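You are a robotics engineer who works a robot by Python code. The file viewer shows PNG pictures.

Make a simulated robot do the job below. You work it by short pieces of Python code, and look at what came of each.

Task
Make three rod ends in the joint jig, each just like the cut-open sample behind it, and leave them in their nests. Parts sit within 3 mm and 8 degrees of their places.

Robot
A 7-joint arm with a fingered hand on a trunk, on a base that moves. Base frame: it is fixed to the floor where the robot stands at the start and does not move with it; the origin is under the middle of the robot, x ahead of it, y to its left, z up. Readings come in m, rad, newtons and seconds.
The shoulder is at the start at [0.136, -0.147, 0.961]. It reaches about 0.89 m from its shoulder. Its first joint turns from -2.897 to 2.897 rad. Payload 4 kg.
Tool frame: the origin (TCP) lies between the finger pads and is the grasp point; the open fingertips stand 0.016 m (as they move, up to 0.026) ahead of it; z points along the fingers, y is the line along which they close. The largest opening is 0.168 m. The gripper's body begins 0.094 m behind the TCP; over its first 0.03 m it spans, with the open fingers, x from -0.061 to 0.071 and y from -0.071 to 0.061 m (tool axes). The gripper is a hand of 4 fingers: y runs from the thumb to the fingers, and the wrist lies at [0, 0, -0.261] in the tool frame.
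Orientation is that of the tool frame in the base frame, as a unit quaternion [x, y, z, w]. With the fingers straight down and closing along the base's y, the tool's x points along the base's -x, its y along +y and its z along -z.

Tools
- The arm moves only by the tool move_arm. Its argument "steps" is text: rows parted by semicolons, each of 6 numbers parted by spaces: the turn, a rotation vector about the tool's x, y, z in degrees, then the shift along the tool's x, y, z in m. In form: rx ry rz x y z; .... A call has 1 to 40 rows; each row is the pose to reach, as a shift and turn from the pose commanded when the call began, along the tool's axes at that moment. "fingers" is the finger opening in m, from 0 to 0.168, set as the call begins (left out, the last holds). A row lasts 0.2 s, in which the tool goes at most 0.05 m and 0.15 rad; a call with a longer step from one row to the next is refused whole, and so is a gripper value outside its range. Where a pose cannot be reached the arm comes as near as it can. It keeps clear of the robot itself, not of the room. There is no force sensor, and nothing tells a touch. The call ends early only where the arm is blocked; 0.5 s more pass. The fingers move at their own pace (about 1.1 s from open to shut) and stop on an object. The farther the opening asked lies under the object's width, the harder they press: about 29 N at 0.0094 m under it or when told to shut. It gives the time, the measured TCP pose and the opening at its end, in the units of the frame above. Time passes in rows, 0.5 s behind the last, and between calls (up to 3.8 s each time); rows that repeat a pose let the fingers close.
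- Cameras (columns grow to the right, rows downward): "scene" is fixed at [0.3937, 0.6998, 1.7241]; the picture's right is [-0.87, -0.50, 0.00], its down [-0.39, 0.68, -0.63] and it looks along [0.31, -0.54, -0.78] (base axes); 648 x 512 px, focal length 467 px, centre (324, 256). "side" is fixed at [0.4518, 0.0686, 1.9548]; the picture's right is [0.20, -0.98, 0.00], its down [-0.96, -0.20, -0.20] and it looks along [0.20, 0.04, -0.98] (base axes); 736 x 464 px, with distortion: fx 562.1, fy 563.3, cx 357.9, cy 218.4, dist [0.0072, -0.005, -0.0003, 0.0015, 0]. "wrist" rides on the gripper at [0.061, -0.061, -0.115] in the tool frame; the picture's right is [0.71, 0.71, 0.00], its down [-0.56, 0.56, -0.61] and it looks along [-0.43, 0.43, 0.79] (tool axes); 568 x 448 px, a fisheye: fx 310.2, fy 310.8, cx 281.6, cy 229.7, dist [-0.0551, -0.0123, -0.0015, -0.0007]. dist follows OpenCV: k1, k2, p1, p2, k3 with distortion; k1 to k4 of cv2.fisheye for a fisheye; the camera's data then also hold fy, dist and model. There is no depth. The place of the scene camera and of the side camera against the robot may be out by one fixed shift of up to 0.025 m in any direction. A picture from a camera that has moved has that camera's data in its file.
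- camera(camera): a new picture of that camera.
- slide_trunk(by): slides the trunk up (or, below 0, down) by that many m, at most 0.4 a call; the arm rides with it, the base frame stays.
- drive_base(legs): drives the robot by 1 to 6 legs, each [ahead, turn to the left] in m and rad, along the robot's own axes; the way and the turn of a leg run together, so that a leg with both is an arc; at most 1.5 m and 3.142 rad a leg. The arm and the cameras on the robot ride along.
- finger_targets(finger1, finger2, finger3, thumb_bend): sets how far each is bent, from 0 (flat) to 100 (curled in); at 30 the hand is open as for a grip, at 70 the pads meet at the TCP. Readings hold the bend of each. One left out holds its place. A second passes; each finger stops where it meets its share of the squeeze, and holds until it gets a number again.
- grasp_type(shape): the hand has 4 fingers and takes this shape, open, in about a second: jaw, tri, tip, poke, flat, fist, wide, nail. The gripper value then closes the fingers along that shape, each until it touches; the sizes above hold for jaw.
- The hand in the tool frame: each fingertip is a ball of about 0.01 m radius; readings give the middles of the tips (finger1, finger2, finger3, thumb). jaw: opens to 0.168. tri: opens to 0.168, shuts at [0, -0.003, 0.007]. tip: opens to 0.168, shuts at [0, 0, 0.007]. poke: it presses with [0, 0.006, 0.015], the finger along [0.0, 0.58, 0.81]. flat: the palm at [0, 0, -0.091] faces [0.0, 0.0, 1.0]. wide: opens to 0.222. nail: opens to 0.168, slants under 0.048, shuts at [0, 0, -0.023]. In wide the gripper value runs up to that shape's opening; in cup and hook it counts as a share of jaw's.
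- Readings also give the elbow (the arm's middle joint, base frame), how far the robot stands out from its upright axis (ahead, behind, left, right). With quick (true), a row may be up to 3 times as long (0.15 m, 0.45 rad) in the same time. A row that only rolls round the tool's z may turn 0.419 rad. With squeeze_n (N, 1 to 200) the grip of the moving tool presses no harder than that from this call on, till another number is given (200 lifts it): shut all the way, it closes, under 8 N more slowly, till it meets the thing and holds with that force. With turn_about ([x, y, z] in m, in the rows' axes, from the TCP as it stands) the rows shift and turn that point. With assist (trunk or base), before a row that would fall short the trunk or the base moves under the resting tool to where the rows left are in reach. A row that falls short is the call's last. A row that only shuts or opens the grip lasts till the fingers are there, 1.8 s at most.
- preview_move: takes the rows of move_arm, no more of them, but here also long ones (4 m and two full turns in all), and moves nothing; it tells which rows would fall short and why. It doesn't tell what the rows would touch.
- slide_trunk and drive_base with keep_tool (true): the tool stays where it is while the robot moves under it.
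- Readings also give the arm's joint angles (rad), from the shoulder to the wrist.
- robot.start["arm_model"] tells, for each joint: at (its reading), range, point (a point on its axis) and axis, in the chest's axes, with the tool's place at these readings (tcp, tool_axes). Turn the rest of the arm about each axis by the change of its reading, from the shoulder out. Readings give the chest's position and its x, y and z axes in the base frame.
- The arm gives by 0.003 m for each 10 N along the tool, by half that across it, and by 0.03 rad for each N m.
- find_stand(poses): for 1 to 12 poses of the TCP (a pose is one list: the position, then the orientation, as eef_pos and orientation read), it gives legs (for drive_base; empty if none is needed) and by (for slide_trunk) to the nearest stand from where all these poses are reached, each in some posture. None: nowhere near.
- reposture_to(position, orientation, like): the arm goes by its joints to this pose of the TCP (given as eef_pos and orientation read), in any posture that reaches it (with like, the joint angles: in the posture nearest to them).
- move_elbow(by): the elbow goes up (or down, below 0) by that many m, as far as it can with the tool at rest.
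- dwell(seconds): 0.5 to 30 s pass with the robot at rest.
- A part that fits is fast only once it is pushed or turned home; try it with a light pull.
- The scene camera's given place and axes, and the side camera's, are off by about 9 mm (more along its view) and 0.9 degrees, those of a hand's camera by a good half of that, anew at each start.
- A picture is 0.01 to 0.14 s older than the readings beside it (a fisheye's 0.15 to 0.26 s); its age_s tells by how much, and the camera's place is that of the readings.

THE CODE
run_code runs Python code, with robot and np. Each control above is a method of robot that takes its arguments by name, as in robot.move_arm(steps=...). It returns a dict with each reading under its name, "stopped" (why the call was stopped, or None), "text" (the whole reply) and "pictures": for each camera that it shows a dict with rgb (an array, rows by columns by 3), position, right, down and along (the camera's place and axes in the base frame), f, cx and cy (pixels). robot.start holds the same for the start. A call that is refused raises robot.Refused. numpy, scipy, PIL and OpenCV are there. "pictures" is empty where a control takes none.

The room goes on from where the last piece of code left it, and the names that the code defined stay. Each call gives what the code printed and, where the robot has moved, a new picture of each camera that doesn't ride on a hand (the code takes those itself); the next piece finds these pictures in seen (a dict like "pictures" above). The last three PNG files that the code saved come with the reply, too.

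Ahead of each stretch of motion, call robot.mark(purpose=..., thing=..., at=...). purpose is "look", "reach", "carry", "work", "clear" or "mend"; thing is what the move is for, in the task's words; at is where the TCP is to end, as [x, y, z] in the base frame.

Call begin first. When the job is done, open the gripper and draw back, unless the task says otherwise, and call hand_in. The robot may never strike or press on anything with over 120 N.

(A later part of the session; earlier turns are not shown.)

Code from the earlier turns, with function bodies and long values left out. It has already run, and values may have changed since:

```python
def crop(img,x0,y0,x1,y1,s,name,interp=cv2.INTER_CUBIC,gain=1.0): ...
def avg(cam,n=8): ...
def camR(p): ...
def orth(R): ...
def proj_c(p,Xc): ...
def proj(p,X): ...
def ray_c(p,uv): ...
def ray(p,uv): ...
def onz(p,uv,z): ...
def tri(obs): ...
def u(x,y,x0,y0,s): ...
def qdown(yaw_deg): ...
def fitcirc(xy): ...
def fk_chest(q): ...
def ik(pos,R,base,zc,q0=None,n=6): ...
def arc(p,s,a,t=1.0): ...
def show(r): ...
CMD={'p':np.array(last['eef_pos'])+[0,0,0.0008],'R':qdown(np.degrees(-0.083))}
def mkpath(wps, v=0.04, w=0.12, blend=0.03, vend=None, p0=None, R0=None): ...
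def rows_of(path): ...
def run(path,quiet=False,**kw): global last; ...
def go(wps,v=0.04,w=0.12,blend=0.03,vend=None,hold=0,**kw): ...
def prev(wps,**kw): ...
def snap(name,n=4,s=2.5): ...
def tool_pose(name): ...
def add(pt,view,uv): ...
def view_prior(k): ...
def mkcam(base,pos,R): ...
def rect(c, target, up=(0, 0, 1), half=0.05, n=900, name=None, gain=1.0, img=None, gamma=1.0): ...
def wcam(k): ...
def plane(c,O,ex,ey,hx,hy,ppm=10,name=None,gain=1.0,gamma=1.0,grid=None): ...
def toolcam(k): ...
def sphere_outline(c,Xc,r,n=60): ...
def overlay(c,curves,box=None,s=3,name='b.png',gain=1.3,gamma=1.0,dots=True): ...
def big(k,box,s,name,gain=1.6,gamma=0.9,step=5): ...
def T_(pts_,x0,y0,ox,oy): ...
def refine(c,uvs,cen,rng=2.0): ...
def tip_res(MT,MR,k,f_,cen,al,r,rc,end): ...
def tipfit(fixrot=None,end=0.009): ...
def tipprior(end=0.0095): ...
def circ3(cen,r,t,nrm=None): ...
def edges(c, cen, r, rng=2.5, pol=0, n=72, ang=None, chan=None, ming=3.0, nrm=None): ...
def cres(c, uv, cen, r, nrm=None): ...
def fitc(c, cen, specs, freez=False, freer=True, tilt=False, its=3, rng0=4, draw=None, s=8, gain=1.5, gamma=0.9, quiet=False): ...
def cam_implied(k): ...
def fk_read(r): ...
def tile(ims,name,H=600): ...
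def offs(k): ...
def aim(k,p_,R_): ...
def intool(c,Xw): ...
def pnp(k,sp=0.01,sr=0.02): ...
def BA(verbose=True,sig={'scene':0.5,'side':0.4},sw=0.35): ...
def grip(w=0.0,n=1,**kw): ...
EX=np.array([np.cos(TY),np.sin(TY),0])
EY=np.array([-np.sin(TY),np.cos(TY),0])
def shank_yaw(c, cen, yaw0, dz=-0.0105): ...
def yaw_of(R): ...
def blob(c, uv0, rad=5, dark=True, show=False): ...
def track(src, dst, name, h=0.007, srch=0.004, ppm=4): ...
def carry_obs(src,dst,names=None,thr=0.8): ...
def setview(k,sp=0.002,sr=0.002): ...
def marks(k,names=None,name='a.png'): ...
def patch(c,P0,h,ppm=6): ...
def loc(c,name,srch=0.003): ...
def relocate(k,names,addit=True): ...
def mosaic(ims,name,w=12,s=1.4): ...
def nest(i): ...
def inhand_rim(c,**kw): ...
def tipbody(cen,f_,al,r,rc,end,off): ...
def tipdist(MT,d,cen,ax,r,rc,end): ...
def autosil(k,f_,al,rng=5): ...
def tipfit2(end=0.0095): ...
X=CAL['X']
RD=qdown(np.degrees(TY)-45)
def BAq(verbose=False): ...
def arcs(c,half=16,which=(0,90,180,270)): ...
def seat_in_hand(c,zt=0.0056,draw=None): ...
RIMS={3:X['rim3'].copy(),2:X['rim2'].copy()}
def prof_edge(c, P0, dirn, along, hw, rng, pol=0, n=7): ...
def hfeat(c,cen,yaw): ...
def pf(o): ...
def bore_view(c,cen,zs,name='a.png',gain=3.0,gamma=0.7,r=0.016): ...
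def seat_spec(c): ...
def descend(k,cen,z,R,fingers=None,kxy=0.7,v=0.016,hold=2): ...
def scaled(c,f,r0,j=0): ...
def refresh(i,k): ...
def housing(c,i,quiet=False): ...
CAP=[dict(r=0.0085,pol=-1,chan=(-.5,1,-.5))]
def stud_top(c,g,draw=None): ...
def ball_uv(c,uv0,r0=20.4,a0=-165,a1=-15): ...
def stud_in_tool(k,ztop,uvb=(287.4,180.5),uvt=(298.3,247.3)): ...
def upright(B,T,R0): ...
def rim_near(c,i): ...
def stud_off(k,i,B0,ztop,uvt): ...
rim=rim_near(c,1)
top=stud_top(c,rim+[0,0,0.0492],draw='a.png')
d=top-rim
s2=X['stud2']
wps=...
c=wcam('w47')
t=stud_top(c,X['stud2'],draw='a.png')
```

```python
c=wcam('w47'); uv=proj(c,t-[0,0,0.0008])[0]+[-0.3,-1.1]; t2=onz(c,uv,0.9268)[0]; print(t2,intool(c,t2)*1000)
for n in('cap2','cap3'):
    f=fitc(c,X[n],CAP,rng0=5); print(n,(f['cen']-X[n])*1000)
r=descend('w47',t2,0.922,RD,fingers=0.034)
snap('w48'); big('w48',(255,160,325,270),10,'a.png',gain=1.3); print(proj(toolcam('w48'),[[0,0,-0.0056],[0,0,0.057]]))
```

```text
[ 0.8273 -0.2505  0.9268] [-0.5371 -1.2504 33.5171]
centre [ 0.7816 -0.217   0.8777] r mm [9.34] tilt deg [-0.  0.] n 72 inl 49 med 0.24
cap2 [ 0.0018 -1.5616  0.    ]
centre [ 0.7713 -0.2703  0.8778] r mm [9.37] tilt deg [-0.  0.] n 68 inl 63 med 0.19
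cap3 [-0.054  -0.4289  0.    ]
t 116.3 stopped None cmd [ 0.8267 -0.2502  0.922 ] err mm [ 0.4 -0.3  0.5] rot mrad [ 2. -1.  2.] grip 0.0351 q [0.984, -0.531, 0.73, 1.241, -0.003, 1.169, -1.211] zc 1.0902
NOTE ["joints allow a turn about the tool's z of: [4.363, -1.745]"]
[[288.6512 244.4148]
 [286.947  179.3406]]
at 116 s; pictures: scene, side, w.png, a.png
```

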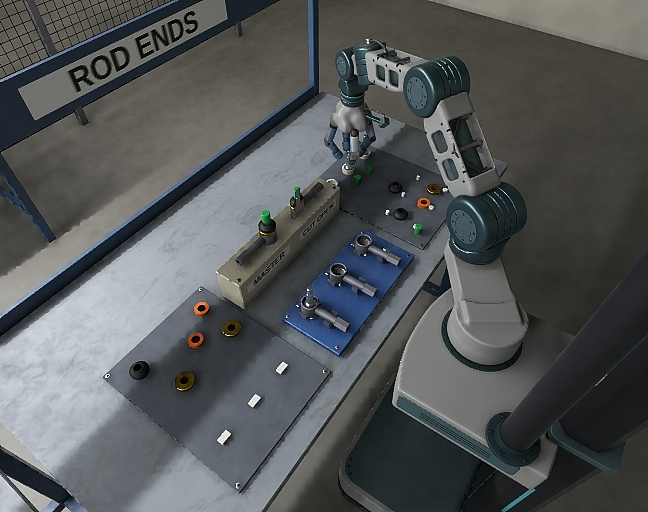

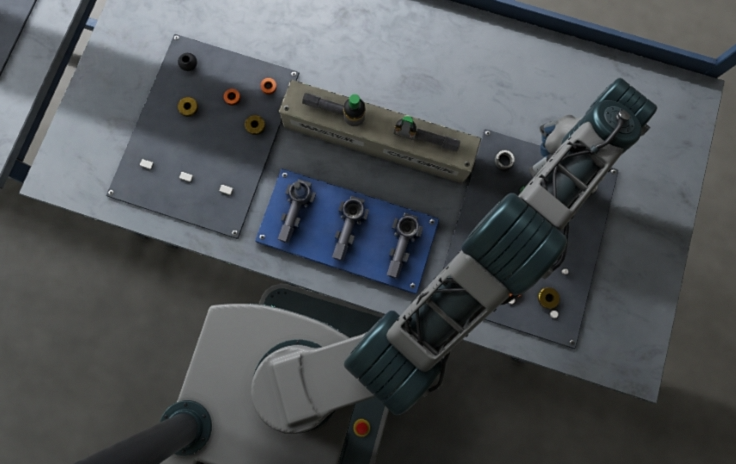

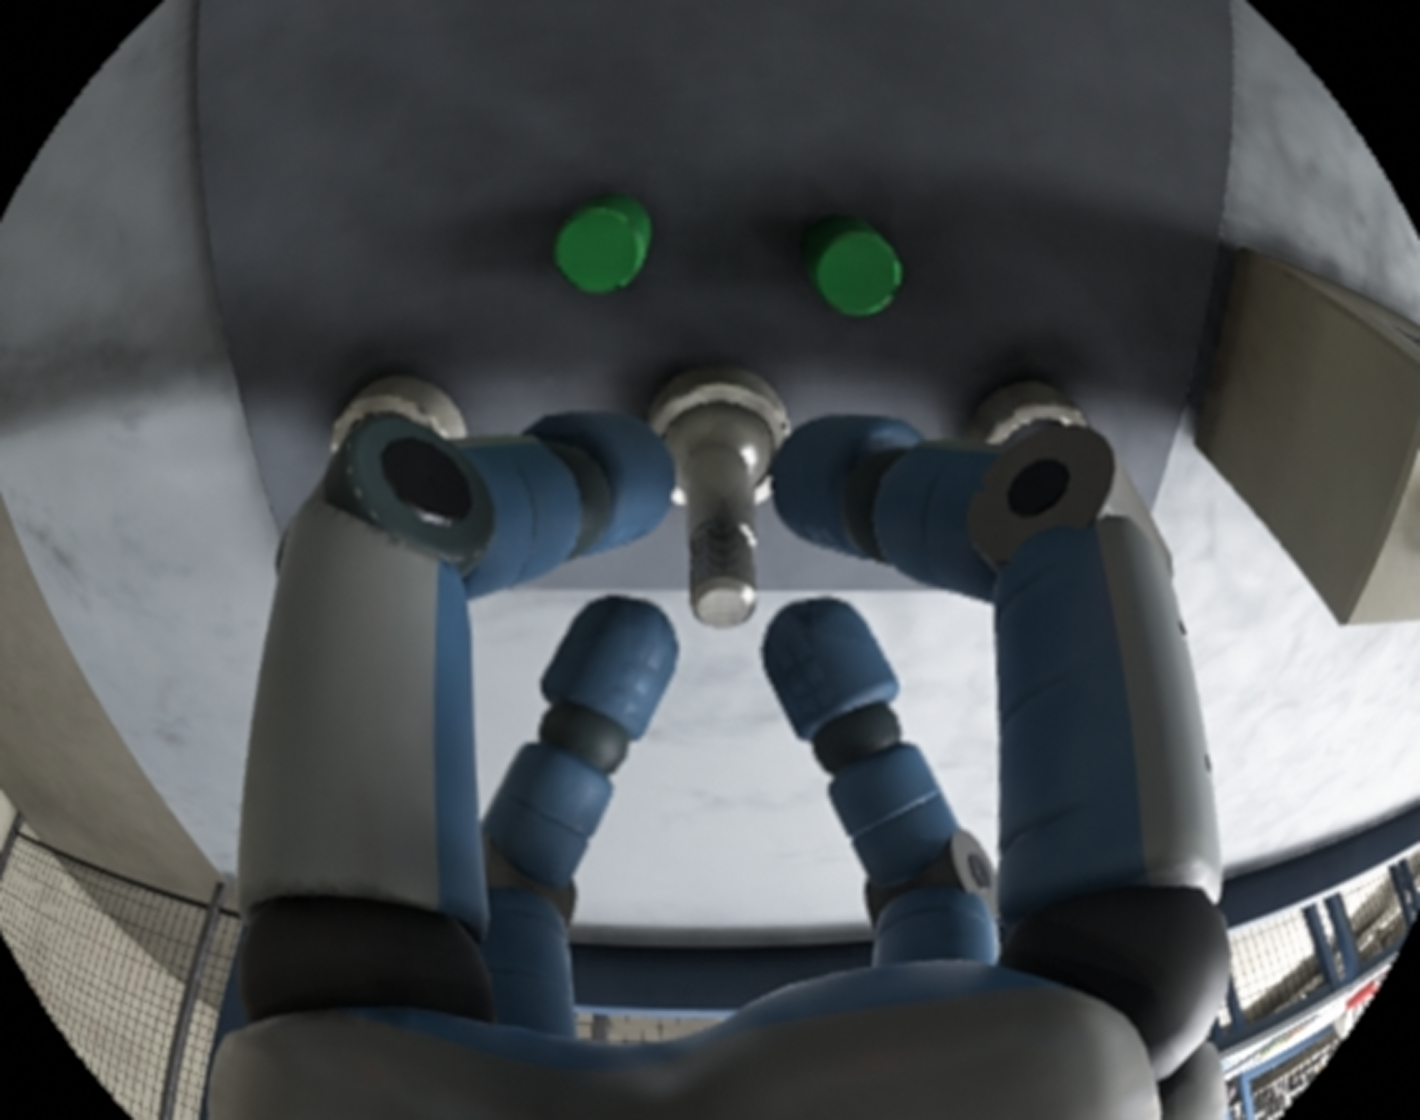

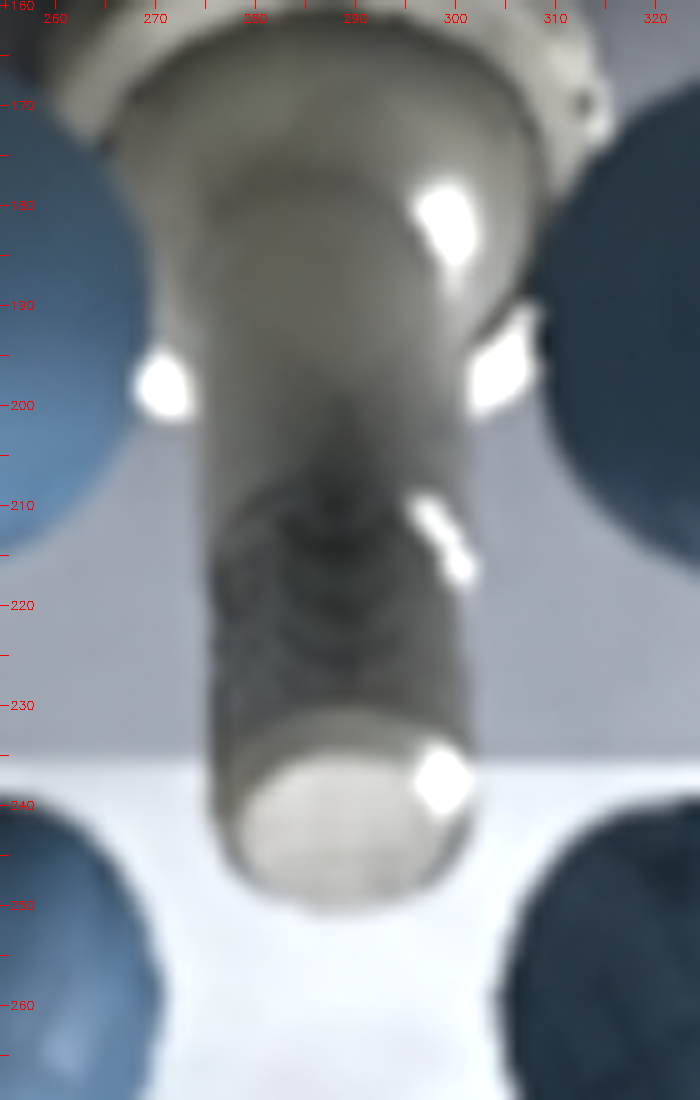

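```python
r=grip(0,n=2,squeeze_n=7)
snap('w49'); big('w49',(255,150,325,270),9,'a.png',gain=1.3)
```

```text
t 118.0 stopped None cmd [ 0.8267 -0.2502  0.922 ] err mm [ 0.4 -0.3  0.1] rot mrad [ 2. -1.  2.] grip 0.0085 q [0.984, -0.531, 0.731, 1.241, -0.003, 1.169, -1.211] zc 1.0902
NOTE ["joints allow a turn about the tool's z of: [4.363, -1.745]"]
tips [[0.0128, -0.0002, 0.0065], [-0.0002, 0.014, 0.0059], [-0.0142, 0.0001, 0.0055], [0.0003, -0.0129, 0.0057]] [69.0, 68.0, 68.0, 68.0]
at 118 s; pictures: scene, side, w.png, a.png
```

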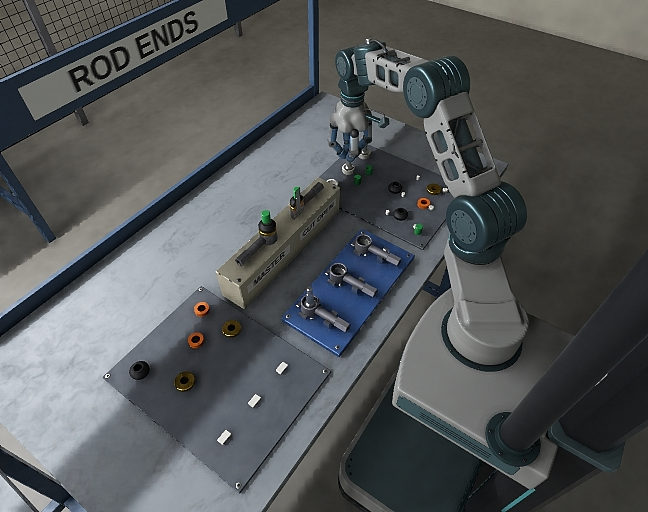

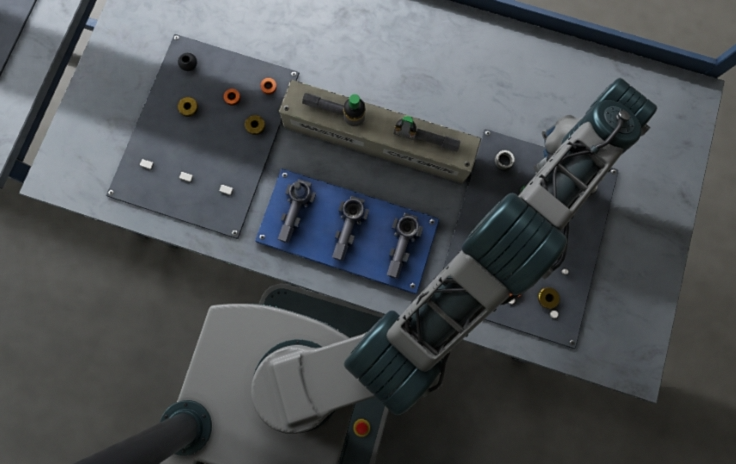

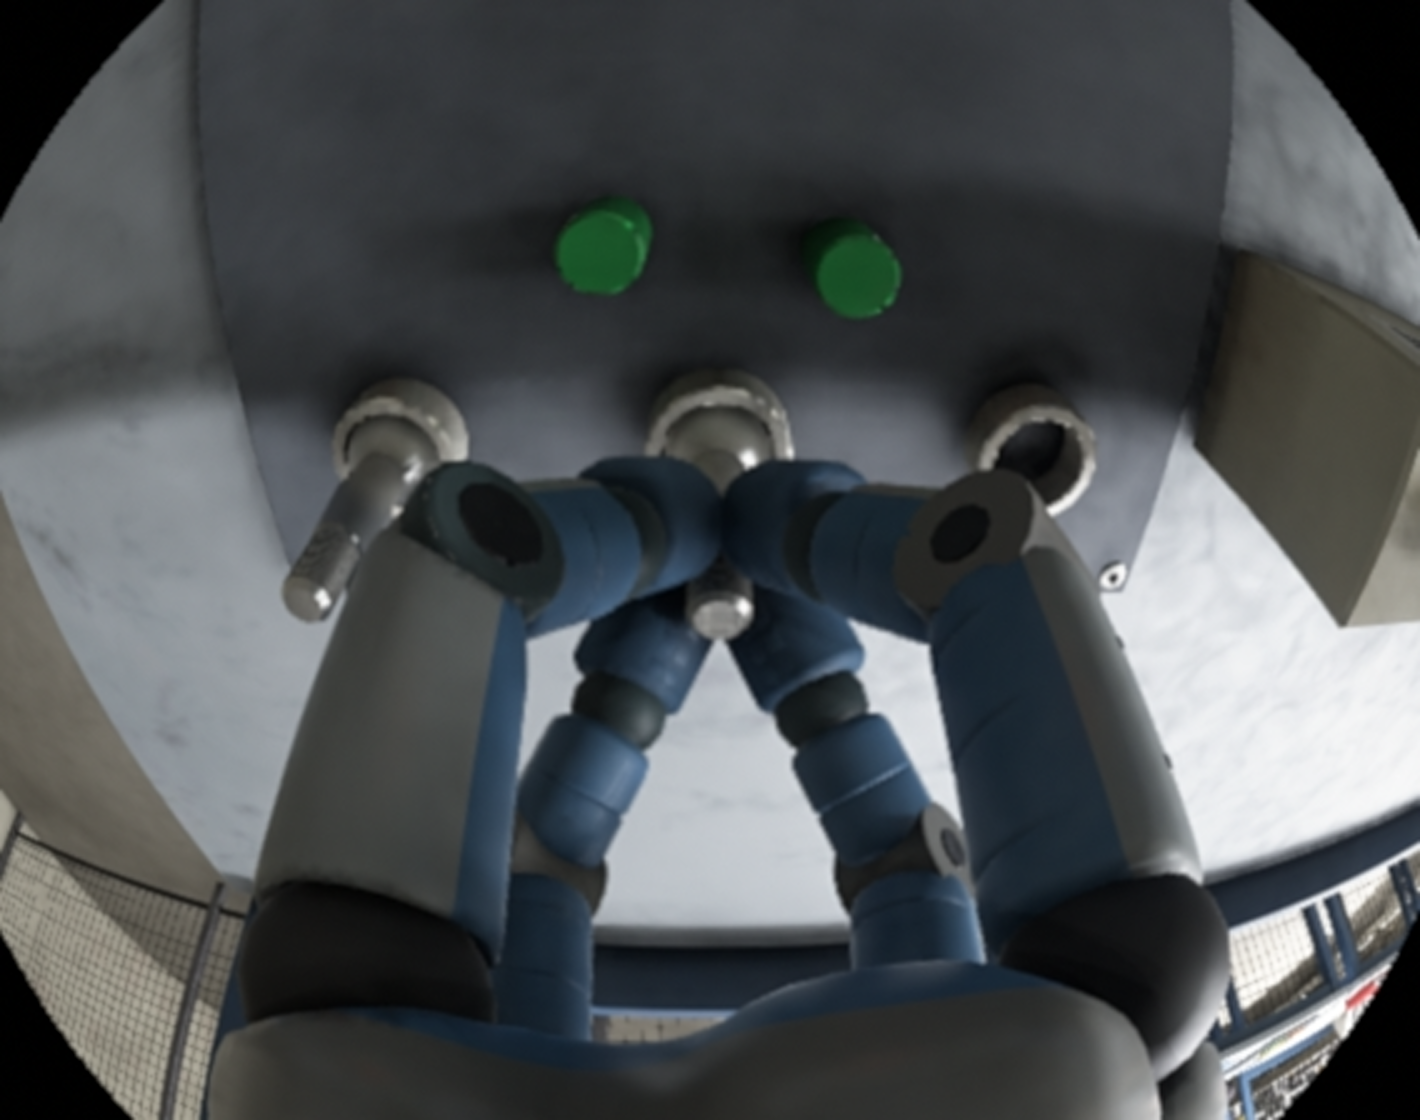

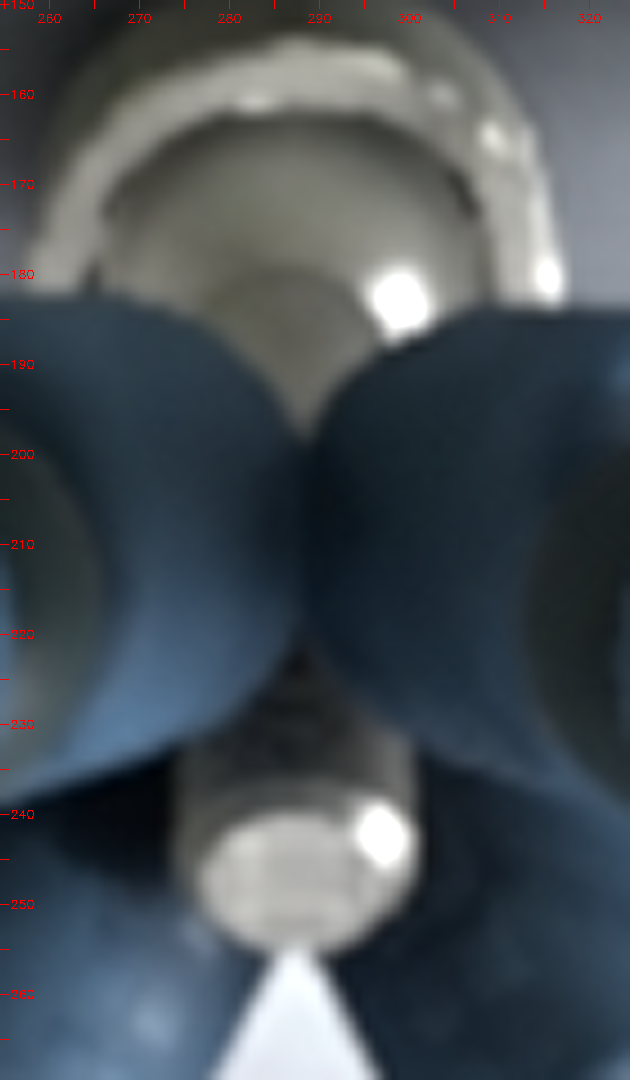

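```python
robot.mark(purpose='carry',thing='ball stud',at=[RIMS[2][0],RIMS[2][1],0.936])
r=go([(CMD['p']+[0,0,0.04],RD)],v=0.015,vend=0.006,hold=1); print(r['fingertips'])
snap('w50'); big('w50',(255,150,325,270),9,'a.png',gain=1.3)
```

```text
t 119.6 stopped None cmd [ 0.8267 -0.2502  0.962 ] err mm [1.6 0.1 1.6] rot mrad [1. 2. 4.] grip 0.0089 q [0.958, -0.497, 0.682, 1.18, -0.005, 1.279, -1.215] zc 1.0902
NOTE ["joints allow a turn about the tool's z of: [4.363, -1.745]"]
[[0.0128, -0.0002, 0.0065], [-0.0002, 0.014, 0.0059], [-0.0144, 0.0001, 0.0064], [0.0003, -0.0129, 0.0057]]
at 120 s; pictures: scene, side, w.png, a.png
```

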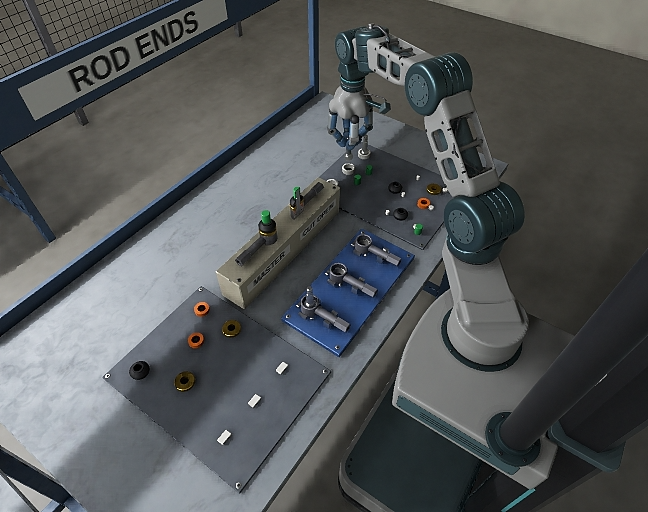

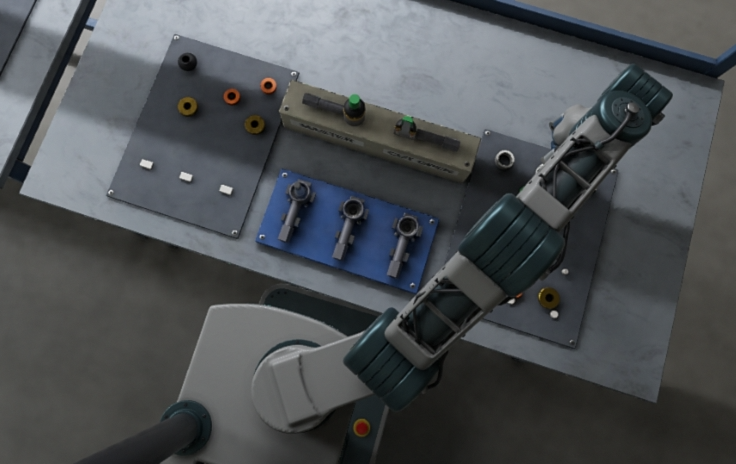

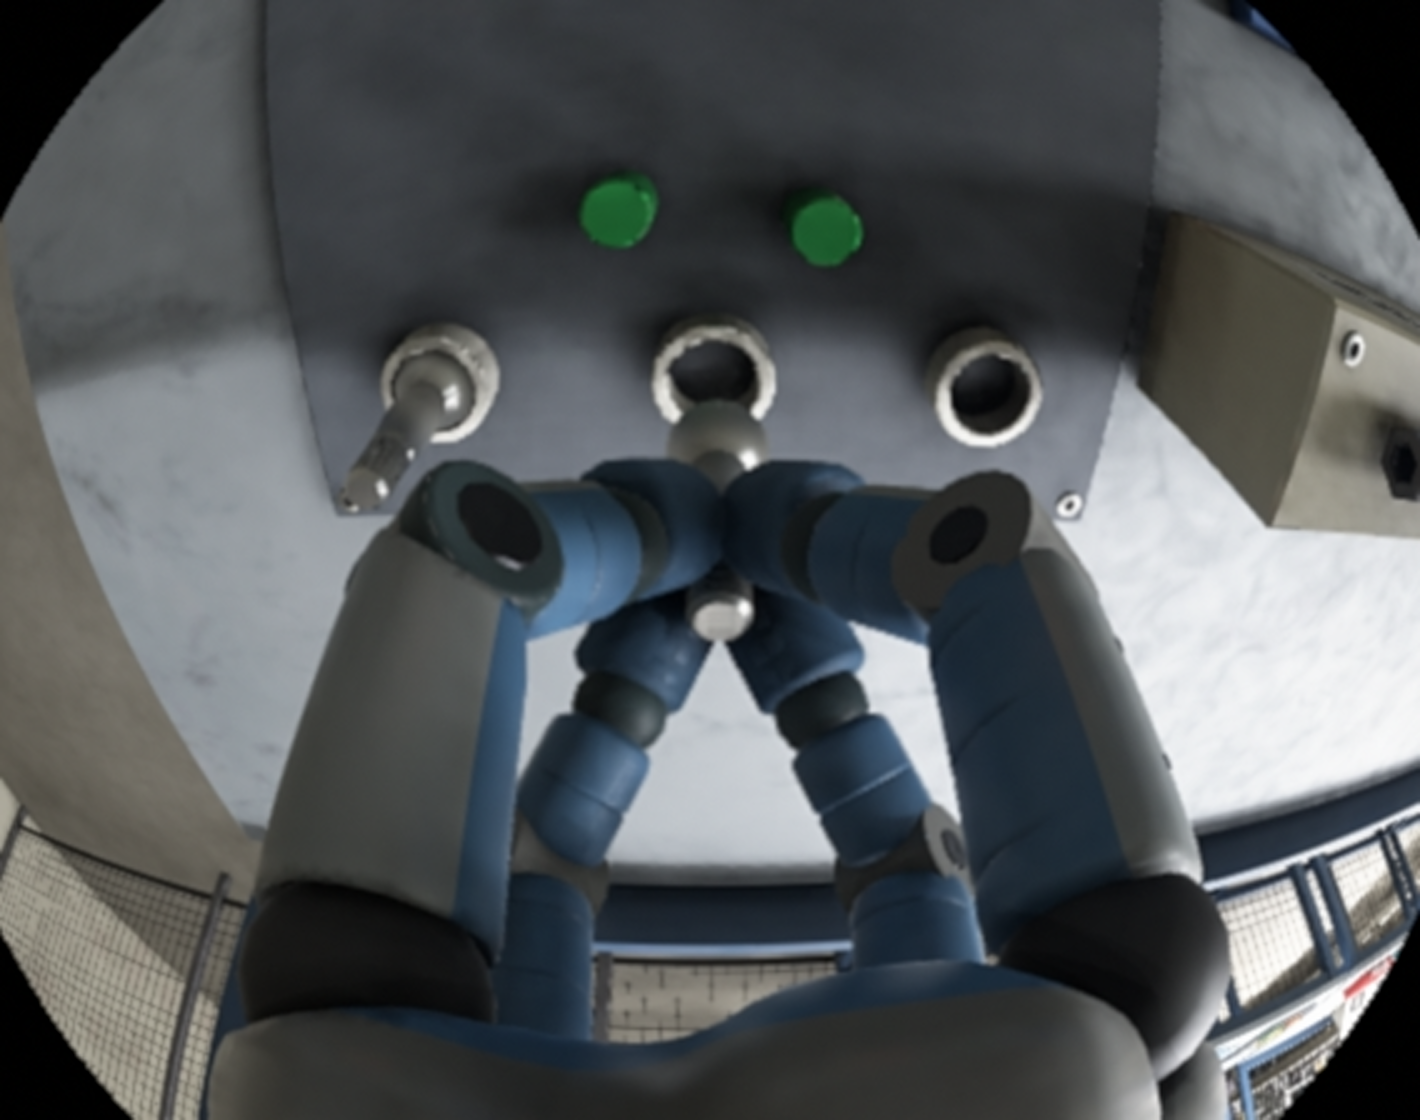

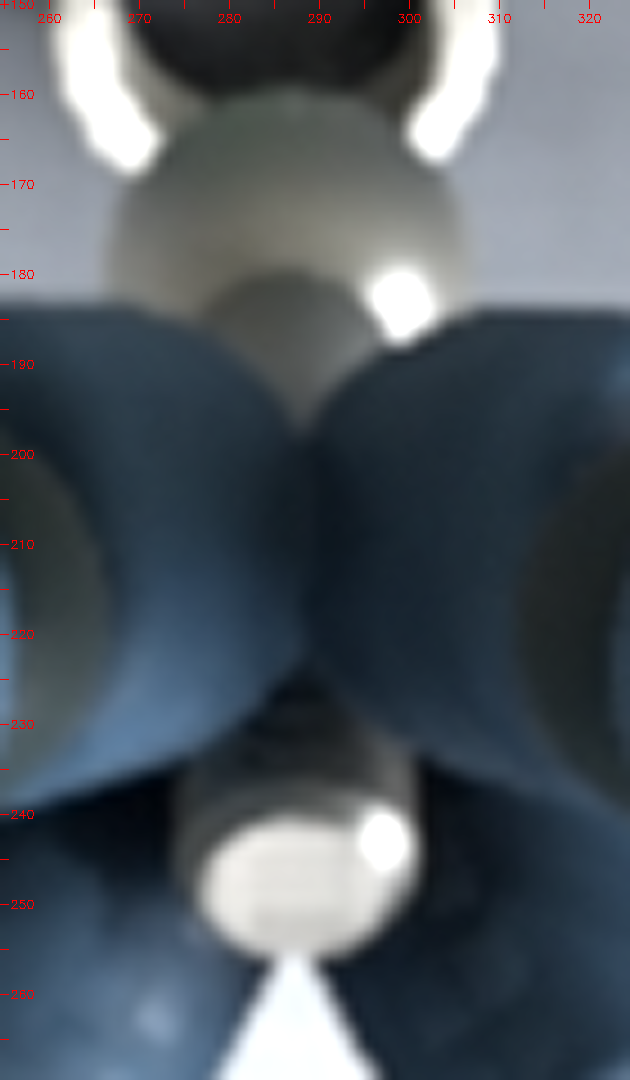

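```python
B,T=stud_in_tool('w50',-0.0056,(286.4,180),(287.2,248.3))
Rs=upright(B,T,RD); tgt=RIMS[2]+[0,0,0.0165]-Rs.apply(B); print(tgt)
wps=[((0.81,-0.235,0.988),RD),((0.70,-0.14,0.99),Rs),((0.668,0.02,0.99),Rs),(tgt+[0,-0.005,0.016],Rs),(tgt,Rs)]
r=go(wps,v=0.038,vend=0.005,hold=3)
snap('w51'); big('w51',(255,150,325,270),9,'a.png',gain=1.3)
```

```text
ball [286.56 179.86] 20.33 29 27
ball [-0.4  0.1 56.9] top [-2.1  1.2 -5.6] lean deg [-1.6  1.1]
[0.6678 0.1101 0.9667]
t 123.7 stopped None cmd [0.6678 0.1101 0.9667] err mm [ 0.5 -1.1  0.2] rot mrad [ 3. -1. -0.] grip 0.0092 q [0.777, -1.297, -0.213, 2.367, 0.037, 0.962, -0.271] zc 1.0903
NOTE ["joints allow a turn about the tool's z of: [3.316, -2.618]"]
at 124 s; pictures: scene, side, w.png, a.png
```

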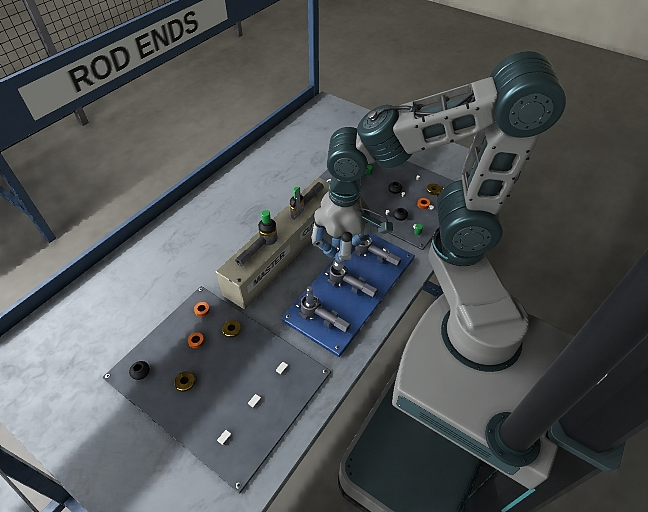

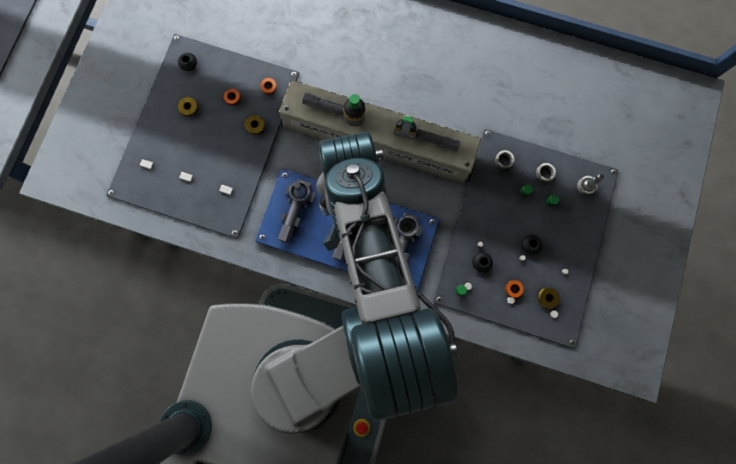

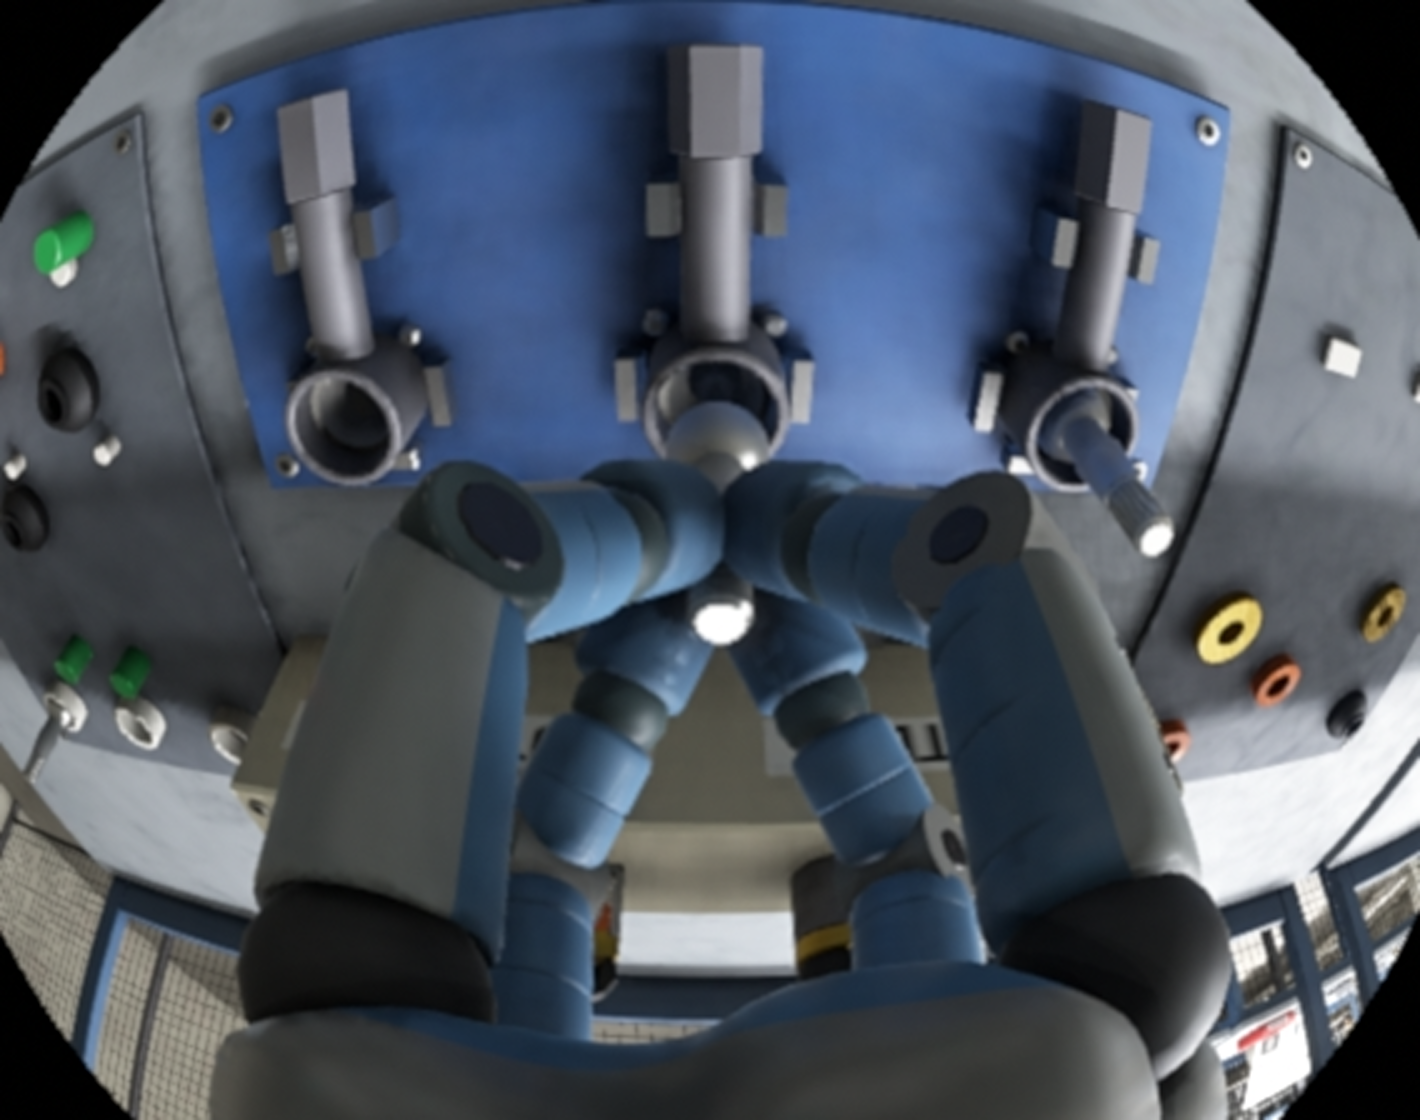

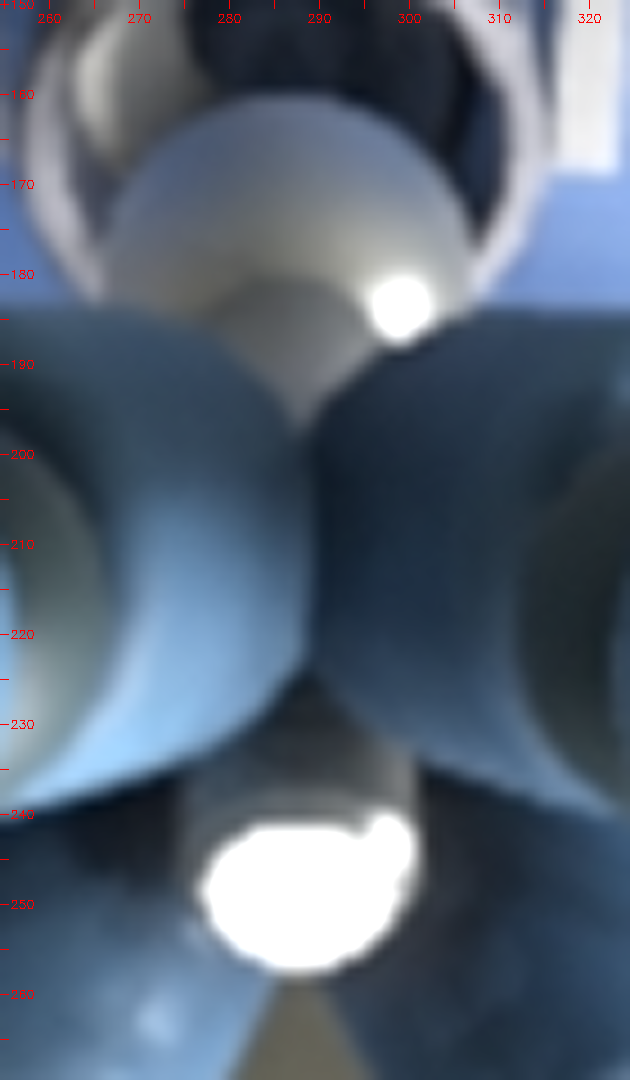

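```python
d,B,T=stud_off('w51',2,B,-0.0056,(287.6,249.2))
assert np.linalg.norm(d[:2])<0.003
p1=CMD['p']-np.r_[d[:2]*0.75,d[2]+0.0145]
r=go([(np.r_[p1[:2],CMD['p'][2]-0.01],Rs),(p1,Rs)],v=0.012,vend=0.003,blend=0.005,hold=2)
snap('w52'); big('w52',(255,150,325,270),9,'a.png',gain=1.3); print(r['fingertips'])
```

```text
ball [286.59 181.09] 21.03 28 23
ball [-1.   0.7 56.9] top [-2.4  1.7 -5.6] lean deg [-1.3  1. ]
centre [0.6694 0.1087 0.8933] r mm [19.3 16.7] tilt deg [0. 0.] n 52 inl 42 med 0.16
ball-rim 1.76 0.19 16.56 top-ball [-0.4  0.  62.5]
t 125.8 stopped None cmd [0.6665 0.1101 0.9356] err mm [-1.4  0.6  0.2] rot mrad [ 2. -2. -0.] grip 0.0086 q [0.77, -1.292, -0.159, 2.433, 0.031, 0.84, -0.262] zc 1.0903
NOTE ["joints allow a turn about the tool's z of: [3.316, -2.618]"]
[[0.0128, -0.0002, 0.0065], [-0.0002, 0.014, 0.0059], [-0.0141, -0.0005, 0.0065], [0.0003, -0.0129, 0.0057]]
at 126 s; pictures: scene, side, w.png, a.png
```

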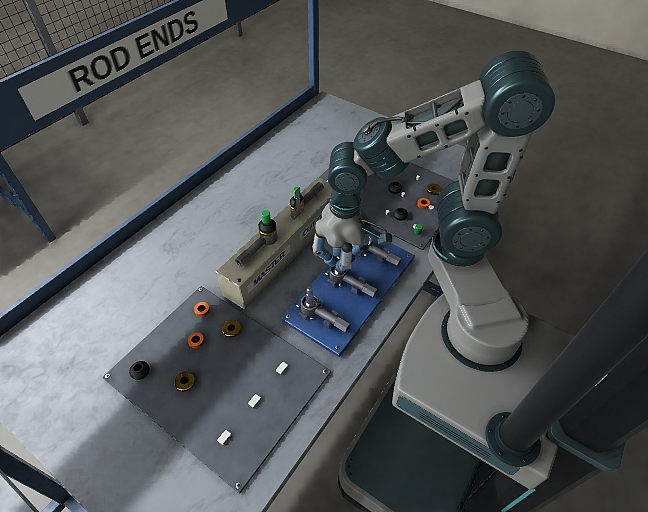

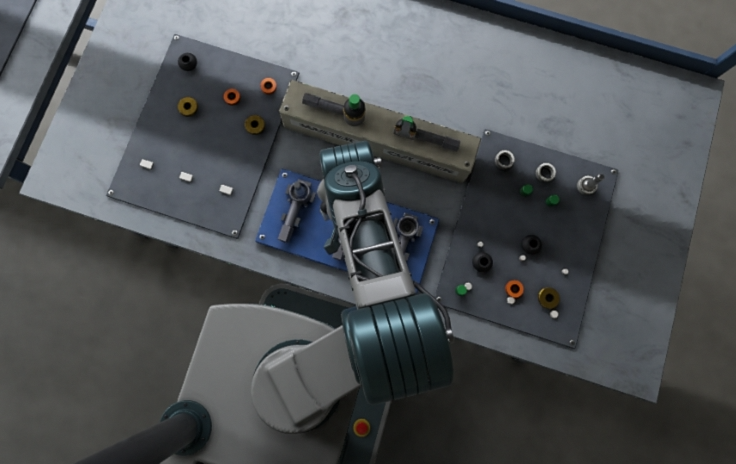

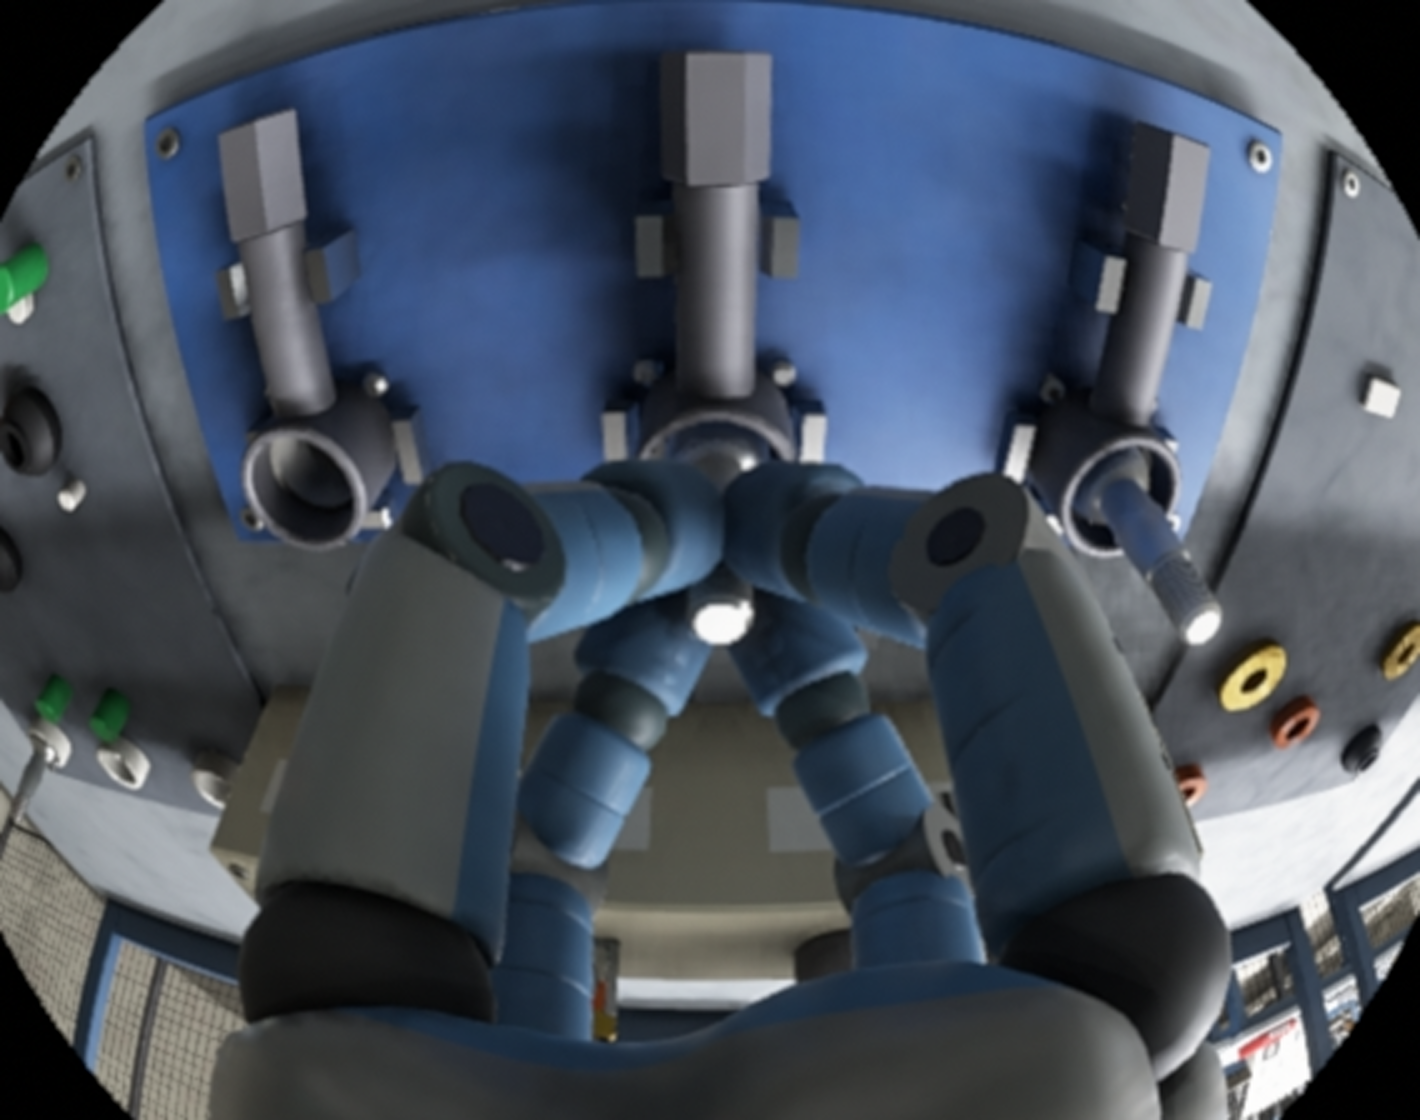

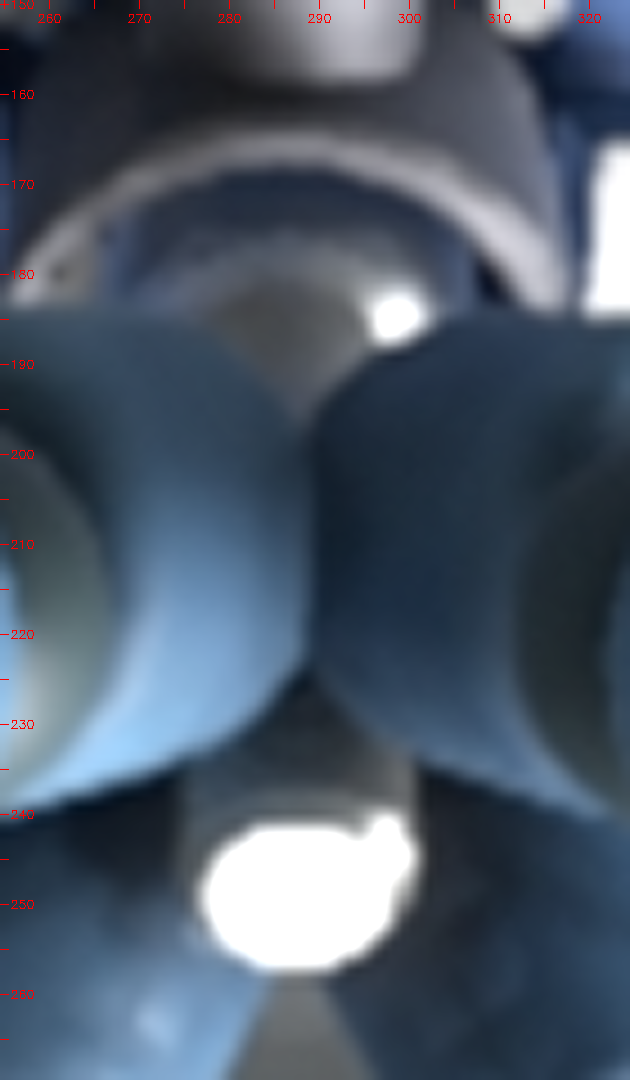

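```python
robot.mark(purpose='clear',thing='ball stud',at=[CMD['p'][0],CMD['p'][1],0.985])
r=grip(0.042,n=1)
snap('w53'); c=wcam('w53'); rim=rim_near(c,2); top=stud_top(c,rim+[0,0,0.049],draw='a.png'); d=top-rim; print('top-rim',round(d@EX*1000,2),round(d@EY*1000,2),round(d[2]*1000,2))
```

```text
t 127.0 stopped None cmd [0.6665 0.1101 0.9356] err mm [-1.5  0.6 -0.3] rot mrad [ 3. -1. -0.] grip 0.0425 q [0.77, -1.292, -0.157, 2.435, 0.031, 0.838, -0.262] zc 1.0903
NOTE ["joints allow a turn about the tool's z of: [3.316, -2.618]"]
tips [[0.0307, 0.0008, 0.007], [-0.0003, 0.0308, 0.0056], [-0.0301, -0.0003, 0.0062], [-0.0003, -0.0296, 0.0065]] [60.0, 60.0, 60.0, 60.0]
centre [0.6694 0.1102 0.8933] r mm [19.3 16.7] tilt deg [-0.  0.] n 26 inl 19 med 0.29
centre [0.6697 0.1099 0.9415] r mm [5.8] tilt deg [ 0. -0.] n 28 inl 24 med 0.15
stud top in tool [-3.   2.1 -6.1]
top-rim 0.26 -0.27 49.0
at 127 s; pictures: scene, side, w.png, a.png
```

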